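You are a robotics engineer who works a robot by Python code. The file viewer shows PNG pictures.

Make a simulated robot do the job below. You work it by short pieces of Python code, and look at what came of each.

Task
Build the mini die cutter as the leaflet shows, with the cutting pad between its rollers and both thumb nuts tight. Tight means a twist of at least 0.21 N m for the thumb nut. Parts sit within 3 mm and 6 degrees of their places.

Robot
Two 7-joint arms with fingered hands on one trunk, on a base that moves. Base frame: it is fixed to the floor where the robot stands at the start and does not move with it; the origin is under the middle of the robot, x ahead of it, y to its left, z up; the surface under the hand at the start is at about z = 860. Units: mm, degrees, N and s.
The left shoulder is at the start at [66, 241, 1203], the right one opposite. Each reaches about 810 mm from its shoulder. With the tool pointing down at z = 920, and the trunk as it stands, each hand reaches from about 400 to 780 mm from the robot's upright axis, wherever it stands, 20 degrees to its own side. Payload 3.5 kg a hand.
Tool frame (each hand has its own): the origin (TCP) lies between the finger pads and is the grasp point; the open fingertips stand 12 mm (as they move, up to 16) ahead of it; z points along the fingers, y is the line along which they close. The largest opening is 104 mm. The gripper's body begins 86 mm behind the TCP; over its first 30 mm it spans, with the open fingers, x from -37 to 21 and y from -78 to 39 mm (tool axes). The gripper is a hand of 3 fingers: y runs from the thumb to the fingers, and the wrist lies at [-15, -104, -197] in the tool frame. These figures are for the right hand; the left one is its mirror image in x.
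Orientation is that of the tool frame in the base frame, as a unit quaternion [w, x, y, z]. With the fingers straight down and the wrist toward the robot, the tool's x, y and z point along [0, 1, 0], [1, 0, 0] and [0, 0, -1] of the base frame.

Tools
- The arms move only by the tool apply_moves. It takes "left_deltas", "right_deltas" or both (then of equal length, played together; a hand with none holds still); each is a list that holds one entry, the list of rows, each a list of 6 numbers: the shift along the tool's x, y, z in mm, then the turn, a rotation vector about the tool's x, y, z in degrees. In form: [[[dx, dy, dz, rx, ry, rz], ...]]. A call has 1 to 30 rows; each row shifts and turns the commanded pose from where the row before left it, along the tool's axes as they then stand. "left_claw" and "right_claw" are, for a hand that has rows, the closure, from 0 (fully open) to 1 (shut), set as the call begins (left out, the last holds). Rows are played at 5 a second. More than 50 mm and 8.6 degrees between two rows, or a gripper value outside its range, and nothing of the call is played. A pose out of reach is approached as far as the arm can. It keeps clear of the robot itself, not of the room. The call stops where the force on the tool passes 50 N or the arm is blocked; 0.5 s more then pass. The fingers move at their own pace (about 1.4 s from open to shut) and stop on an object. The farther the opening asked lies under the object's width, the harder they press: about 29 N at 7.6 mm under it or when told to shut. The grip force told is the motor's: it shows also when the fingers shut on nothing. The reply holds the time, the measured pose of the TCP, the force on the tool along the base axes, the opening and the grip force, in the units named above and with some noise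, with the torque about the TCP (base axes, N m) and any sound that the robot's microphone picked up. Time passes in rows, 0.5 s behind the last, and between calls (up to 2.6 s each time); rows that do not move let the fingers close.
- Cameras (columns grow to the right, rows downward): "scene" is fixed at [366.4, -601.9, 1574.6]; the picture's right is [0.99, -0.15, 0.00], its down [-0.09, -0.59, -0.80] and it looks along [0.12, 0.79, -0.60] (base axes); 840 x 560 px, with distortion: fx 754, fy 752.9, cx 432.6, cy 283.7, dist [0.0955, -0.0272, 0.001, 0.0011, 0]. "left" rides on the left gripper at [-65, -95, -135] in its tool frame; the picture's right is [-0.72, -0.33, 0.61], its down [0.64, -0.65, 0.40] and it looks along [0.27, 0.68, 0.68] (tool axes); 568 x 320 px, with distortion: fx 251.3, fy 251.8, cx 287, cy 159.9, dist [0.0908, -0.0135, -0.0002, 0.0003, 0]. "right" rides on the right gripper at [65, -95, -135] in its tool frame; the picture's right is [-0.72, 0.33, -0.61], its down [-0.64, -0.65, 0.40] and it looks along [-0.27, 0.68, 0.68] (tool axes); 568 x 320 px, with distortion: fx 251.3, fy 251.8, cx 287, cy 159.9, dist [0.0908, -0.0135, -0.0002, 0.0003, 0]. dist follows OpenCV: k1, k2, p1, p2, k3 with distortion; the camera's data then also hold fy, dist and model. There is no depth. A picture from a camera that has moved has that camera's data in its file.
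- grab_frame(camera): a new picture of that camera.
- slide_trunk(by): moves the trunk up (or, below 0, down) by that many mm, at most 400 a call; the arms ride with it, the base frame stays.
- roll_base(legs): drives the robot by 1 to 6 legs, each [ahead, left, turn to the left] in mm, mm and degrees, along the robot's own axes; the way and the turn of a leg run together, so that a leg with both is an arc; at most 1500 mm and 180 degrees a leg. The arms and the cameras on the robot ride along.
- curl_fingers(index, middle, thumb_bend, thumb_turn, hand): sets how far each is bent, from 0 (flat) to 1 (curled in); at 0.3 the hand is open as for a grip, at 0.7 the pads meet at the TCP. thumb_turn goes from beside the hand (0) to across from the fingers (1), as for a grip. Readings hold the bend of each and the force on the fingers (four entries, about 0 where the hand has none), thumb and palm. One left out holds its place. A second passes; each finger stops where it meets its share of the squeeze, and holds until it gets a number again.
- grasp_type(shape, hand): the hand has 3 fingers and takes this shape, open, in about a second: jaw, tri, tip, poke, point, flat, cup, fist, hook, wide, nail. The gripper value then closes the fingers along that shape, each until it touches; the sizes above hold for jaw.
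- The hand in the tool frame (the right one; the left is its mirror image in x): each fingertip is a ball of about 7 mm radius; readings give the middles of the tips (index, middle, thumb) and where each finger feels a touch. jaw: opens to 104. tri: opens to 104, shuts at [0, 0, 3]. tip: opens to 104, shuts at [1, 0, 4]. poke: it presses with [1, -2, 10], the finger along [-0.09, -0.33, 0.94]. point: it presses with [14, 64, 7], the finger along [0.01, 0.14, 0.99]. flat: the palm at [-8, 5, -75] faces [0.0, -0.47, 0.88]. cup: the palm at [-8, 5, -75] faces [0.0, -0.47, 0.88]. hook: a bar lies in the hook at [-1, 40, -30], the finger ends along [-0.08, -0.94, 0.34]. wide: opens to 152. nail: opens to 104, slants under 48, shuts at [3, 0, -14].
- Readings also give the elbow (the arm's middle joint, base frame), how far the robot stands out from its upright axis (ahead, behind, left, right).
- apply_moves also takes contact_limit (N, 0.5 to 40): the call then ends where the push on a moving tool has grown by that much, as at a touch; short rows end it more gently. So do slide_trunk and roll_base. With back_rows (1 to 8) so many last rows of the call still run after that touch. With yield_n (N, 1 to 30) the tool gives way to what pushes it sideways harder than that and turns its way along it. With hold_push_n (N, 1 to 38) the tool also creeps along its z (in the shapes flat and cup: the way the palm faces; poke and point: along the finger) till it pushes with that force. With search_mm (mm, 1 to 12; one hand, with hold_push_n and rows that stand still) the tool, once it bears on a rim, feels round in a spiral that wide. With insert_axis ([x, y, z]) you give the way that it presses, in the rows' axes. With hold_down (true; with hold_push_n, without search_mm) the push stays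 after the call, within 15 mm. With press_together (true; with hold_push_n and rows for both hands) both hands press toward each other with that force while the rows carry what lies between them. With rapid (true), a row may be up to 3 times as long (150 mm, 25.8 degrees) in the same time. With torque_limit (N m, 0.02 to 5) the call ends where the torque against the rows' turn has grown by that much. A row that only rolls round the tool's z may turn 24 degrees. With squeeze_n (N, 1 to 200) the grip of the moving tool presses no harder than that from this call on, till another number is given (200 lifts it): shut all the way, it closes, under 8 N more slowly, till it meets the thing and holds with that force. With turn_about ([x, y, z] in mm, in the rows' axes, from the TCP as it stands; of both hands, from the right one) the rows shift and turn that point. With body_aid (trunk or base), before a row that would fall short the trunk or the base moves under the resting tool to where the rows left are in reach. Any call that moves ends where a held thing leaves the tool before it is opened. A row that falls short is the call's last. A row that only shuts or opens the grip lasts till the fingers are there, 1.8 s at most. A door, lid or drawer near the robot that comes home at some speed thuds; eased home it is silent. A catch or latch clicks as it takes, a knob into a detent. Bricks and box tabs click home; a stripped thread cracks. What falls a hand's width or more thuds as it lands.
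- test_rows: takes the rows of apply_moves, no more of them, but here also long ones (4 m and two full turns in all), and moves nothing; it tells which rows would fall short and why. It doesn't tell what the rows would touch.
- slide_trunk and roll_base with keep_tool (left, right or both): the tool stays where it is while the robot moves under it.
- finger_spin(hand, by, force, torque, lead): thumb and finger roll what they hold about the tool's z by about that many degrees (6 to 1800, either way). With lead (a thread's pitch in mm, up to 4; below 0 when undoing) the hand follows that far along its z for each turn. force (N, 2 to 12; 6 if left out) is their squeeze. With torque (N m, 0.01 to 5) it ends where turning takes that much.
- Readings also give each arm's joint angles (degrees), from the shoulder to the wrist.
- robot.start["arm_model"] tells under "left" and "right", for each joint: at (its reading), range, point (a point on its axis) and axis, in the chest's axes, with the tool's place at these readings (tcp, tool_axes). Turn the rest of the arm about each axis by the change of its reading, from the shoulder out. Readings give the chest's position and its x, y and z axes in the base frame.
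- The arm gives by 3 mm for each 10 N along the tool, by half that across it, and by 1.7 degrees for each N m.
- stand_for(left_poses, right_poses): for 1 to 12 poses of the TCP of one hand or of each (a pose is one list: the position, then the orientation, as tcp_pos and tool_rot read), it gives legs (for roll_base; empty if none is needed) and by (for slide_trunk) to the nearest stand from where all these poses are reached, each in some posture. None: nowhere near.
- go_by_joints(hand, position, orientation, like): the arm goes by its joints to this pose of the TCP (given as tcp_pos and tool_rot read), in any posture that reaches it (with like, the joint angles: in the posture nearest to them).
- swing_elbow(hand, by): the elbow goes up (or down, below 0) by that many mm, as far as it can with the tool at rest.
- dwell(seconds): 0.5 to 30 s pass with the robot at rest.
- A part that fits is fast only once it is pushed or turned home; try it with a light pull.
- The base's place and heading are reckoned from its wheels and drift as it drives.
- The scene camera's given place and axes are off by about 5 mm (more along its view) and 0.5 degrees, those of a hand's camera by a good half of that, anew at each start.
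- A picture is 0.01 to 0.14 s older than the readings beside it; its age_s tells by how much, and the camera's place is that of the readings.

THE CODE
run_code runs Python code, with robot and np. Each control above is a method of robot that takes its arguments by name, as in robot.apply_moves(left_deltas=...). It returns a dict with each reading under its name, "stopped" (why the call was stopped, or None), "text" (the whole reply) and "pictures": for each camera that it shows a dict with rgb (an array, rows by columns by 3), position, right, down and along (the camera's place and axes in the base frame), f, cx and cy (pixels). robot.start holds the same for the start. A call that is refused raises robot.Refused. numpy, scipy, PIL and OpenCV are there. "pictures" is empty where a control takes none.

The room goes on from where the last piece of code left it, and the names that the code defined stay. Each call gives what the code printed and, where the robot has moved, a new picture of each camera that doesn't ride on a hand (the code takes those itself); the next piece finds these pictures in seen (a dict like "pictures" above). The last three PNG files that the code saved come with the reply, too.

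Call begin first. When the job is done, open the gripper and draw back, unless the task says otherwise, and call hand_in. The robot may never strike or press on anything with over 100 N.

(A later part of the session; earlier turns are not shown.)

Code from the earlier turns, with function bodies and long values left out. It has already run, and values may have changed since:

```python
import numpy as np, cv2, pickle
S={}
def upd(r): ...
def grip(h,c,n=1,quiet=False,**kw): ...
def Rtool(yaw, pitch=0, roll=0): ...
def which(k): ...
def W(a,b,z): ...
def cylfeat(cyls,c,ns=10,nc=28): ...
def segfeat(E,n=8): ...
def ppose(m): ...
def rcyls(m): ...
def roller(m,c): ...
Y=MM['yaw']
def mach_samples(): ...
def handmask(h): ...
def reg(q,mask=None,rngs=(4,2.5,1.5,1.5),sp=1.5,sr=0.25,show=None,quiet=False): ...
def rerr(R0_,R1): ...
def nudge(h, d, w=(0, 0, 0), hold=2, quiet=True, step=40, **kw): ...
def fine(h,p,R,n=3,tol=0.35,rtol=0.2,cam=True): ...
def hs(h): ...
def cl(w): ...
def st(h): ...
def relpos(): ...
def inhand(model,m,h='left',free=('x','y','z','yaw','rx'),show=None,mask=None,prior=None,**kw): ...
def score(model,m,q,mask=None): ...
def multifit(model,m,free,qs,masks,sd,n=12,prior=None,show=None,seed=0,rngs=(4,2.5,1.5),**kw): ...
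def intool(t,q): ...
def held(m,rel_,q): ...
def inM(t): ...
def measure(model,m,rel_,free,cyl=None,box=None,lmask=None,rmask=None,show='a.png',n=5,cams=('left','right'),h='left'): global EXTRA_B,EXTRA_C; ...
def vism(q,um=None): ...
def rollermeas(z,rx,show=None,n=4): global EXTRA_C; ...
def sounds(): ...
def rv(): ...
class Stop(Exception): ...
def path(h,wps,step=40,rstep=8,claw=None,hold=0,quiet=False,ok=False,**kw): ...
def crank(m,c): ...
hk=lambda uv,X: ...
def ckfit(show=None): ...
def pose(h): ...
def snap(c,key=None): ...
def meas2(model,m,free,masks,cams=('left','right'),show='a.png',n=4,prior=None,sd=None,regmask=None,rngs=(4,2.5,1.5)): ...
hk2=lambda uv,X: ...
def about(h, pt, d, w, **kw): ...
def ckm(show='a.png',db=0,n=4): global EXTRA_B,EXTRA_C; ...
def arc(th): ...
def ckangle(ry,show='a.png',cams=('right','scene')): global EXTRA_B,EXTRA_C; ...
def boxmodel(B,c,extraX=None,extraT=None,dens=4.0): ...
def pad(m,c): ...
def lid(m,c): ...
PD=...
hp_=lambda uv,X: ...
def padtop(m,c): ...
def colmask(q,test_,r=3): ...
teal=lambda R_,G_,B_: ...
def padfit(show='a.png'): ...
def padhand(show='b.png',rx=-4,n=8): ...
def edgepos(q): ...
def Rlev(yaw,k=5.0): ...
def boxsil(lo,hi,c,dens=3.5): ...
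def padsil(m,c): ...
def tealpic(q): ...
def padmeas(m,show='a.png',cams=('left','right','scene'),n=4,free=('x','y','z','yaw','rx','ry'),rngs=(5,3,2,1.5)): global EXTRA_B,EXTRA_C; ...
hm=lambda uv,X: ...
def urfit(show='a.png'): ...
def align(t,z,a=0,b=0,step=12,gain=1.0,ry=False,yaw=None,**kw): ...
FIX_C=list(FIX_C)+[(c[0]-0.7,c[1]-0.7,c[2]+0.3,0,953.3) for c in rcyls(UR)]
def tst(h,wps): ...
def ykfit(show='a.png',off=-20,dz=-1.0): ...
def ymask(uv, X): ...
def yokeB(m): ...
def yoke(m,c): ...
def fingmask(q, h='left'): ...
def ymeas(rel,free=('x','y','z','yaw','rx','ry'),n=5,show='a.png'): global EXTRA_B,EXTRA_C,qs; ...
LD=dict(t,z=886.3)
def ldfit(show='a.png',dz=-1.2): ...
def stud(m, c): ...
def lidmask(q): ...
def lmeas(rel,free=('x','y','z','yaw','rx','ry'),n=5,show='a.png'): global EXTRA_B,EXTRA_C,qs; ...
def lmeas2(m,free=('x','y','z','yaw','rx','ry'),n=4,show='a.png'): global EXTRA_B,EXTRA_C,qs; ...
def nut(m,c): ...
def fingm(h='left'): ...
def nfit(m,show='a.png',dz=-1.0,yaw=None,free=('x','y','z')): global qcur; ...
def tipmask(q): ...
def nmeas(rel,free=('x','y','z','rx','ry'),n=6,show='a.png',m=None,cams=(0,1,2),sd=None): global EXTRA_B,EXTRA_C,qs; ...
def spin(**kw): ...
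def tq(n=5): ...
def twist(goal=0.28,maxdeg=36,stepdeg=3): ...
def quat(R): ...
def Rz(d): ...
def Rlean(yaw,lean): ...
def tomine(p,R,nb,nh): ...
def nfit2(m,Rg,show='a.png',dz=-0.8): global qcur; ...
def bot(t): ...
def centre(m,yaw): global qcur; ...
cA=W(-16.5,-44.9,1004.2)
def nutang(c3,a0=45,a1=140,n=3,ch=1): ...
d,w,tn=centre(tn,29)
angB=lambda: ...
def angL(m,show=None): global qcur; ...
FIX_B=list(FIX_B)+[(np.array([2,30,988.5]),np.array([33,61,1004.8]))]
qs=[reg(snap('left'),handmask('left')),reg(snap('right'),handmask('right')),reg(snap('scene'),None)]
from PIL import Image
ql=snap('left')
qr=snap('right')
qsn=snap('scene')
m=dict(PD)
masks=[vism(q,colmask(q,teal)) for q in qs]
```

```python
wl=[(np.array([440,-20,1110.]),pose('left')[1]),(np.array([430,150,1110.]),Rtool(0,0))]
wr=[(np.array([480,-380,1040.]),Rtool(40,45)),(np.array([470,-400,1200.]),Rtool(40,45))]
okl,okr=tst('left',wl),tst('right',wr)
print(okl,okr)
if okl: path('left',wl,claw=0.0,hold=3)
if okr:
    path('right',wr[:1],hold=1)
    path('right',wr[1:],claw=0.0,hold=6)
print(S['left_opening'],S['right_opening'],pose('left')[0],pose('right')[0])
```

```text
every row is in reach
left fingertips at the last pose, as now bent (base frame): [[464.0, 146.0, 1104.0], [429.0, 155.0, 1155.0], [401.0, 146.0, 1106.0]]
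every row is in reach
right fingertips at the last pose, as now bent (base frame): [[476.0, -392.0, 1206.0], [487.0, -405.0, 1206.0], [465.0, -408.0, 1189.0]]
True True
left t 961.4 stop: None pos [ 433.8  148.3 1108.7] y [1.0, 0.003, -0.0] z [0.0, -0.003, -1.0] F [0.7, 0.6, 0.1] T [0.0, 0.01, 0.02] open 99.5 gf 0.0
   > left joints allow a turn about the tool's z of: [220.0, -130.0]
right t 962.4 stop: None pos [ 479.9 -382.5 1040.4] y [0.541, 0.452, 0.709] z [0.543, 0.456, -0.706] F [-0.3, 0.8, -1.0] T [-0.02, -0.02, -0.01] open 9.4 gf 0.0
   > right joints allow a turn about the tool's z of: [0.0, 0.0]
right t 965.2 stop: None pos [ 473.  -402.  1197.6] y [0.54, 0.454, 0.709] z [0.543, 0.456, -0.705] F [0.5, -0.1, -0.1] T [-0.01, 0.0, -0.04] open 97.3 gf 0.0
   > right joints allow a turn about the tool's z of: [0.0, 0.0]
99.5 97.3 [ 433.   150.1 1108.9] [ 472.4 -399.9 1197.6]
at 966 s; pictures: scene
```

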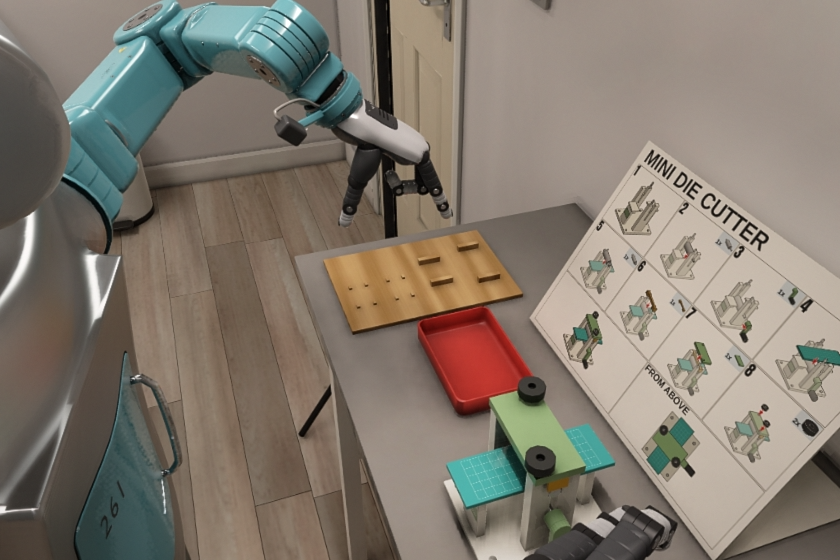

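```python
r=upd(robot.dwell(seconds=3)); print(r.get('heard') , S['left_mean force'],S['right_mean force'])
q=snap('scene'); s0=robot.start['pictures']['scene']['rgb']
Image.fromarray(np.hstack([s0[120:,280:],q['rgb'][120:,280:]])).resize((1680,660),Image.LANCZOS).save('a.png')
qr=snap('right'); Image.fromarray(qr['rgb']).resize((1136,640),Image.LANCZOS).save('b.png')
ql=snap('left'); Image.fromarray(ql['rgb']).resize((1136,640),Image.LANCZOS).save('c.png')
```

```text
None [0.16, 0.1, -0.12] [-0.15, -0.04, -0.04]
at 973 s; pictures: scene, a.png, b.png, c.png
```

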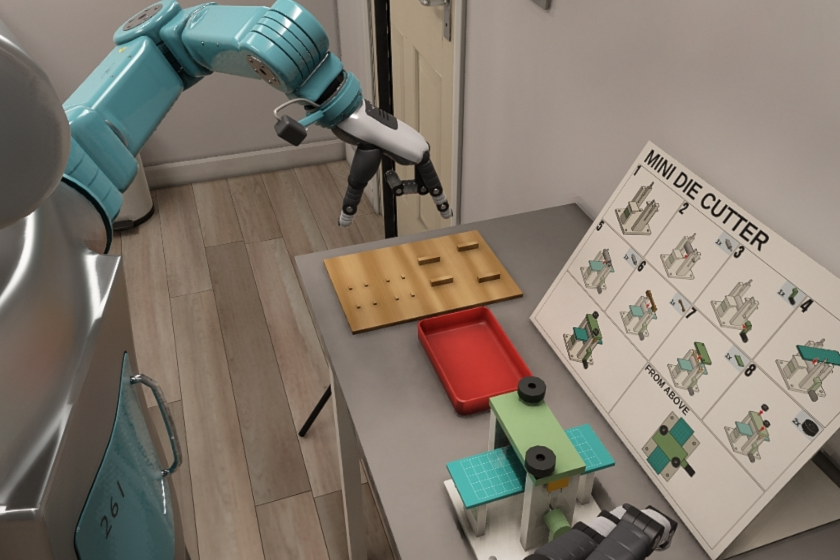

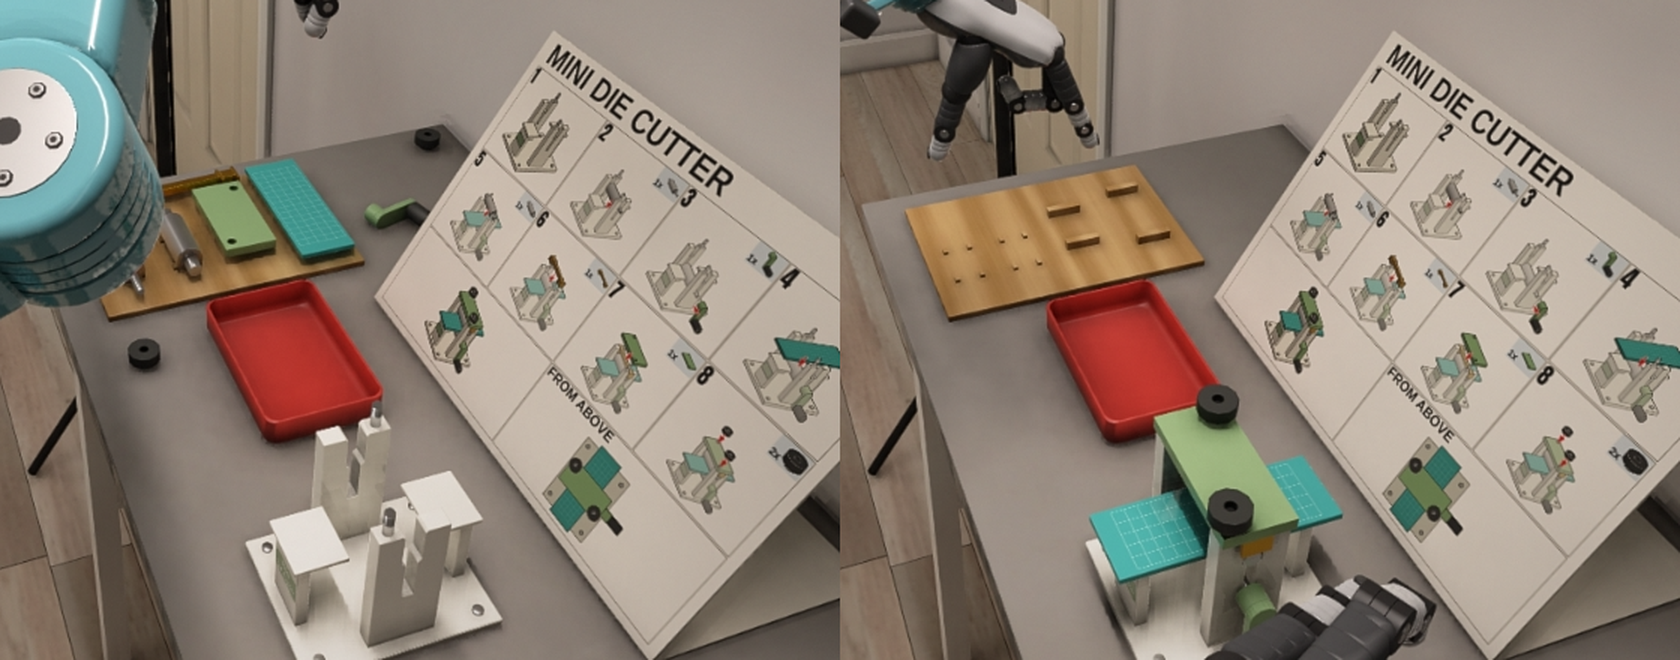

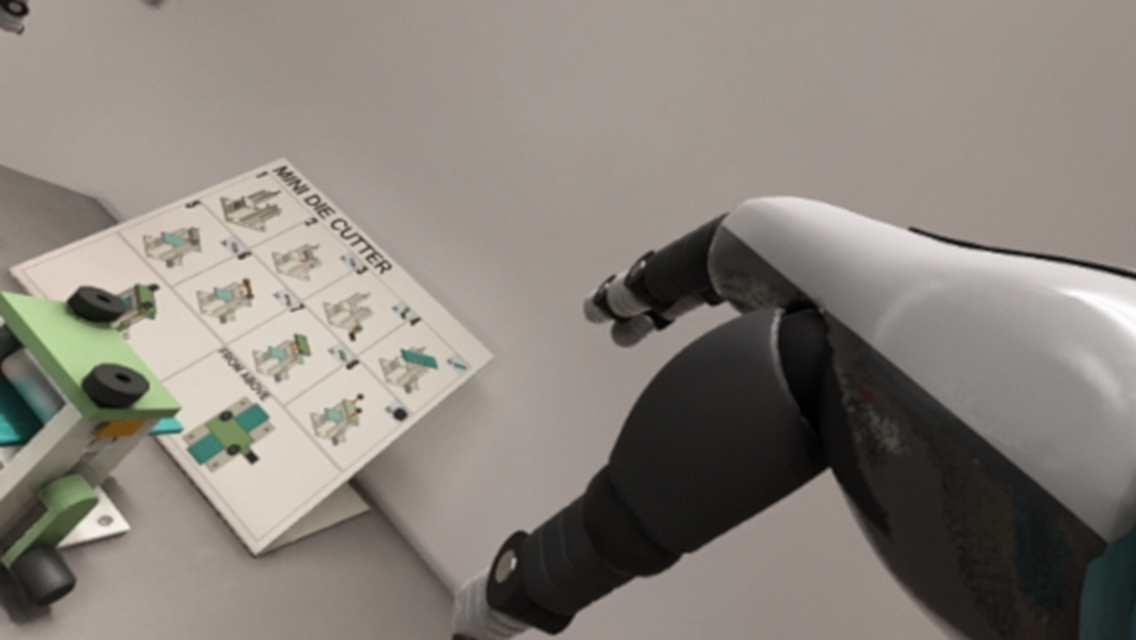

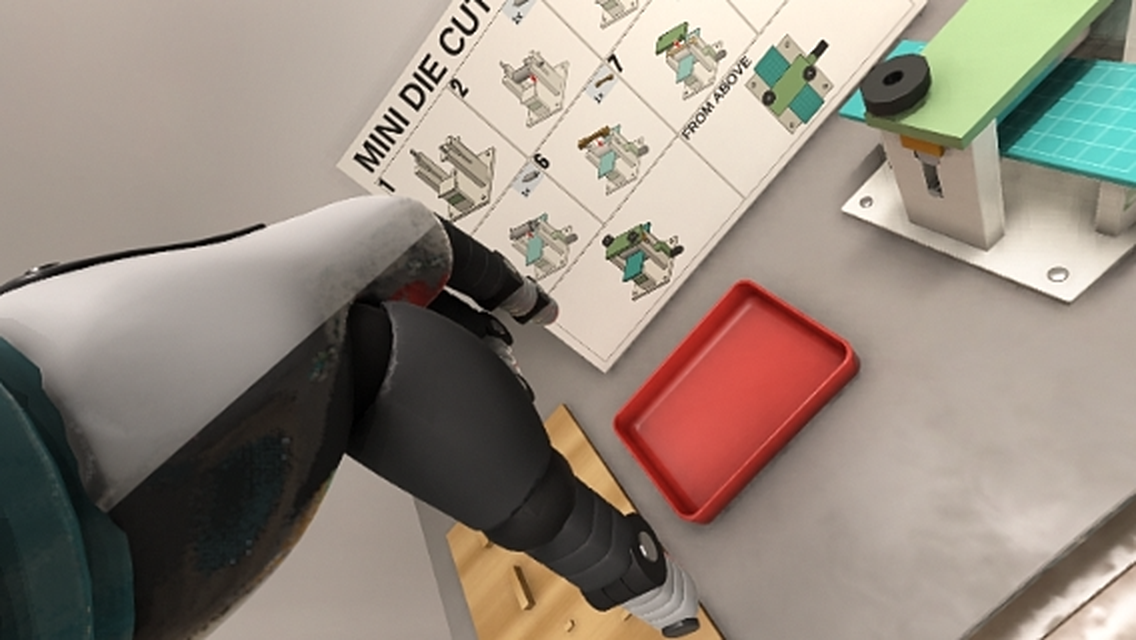

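Request:
hand_in()

```text
Handed in.
```

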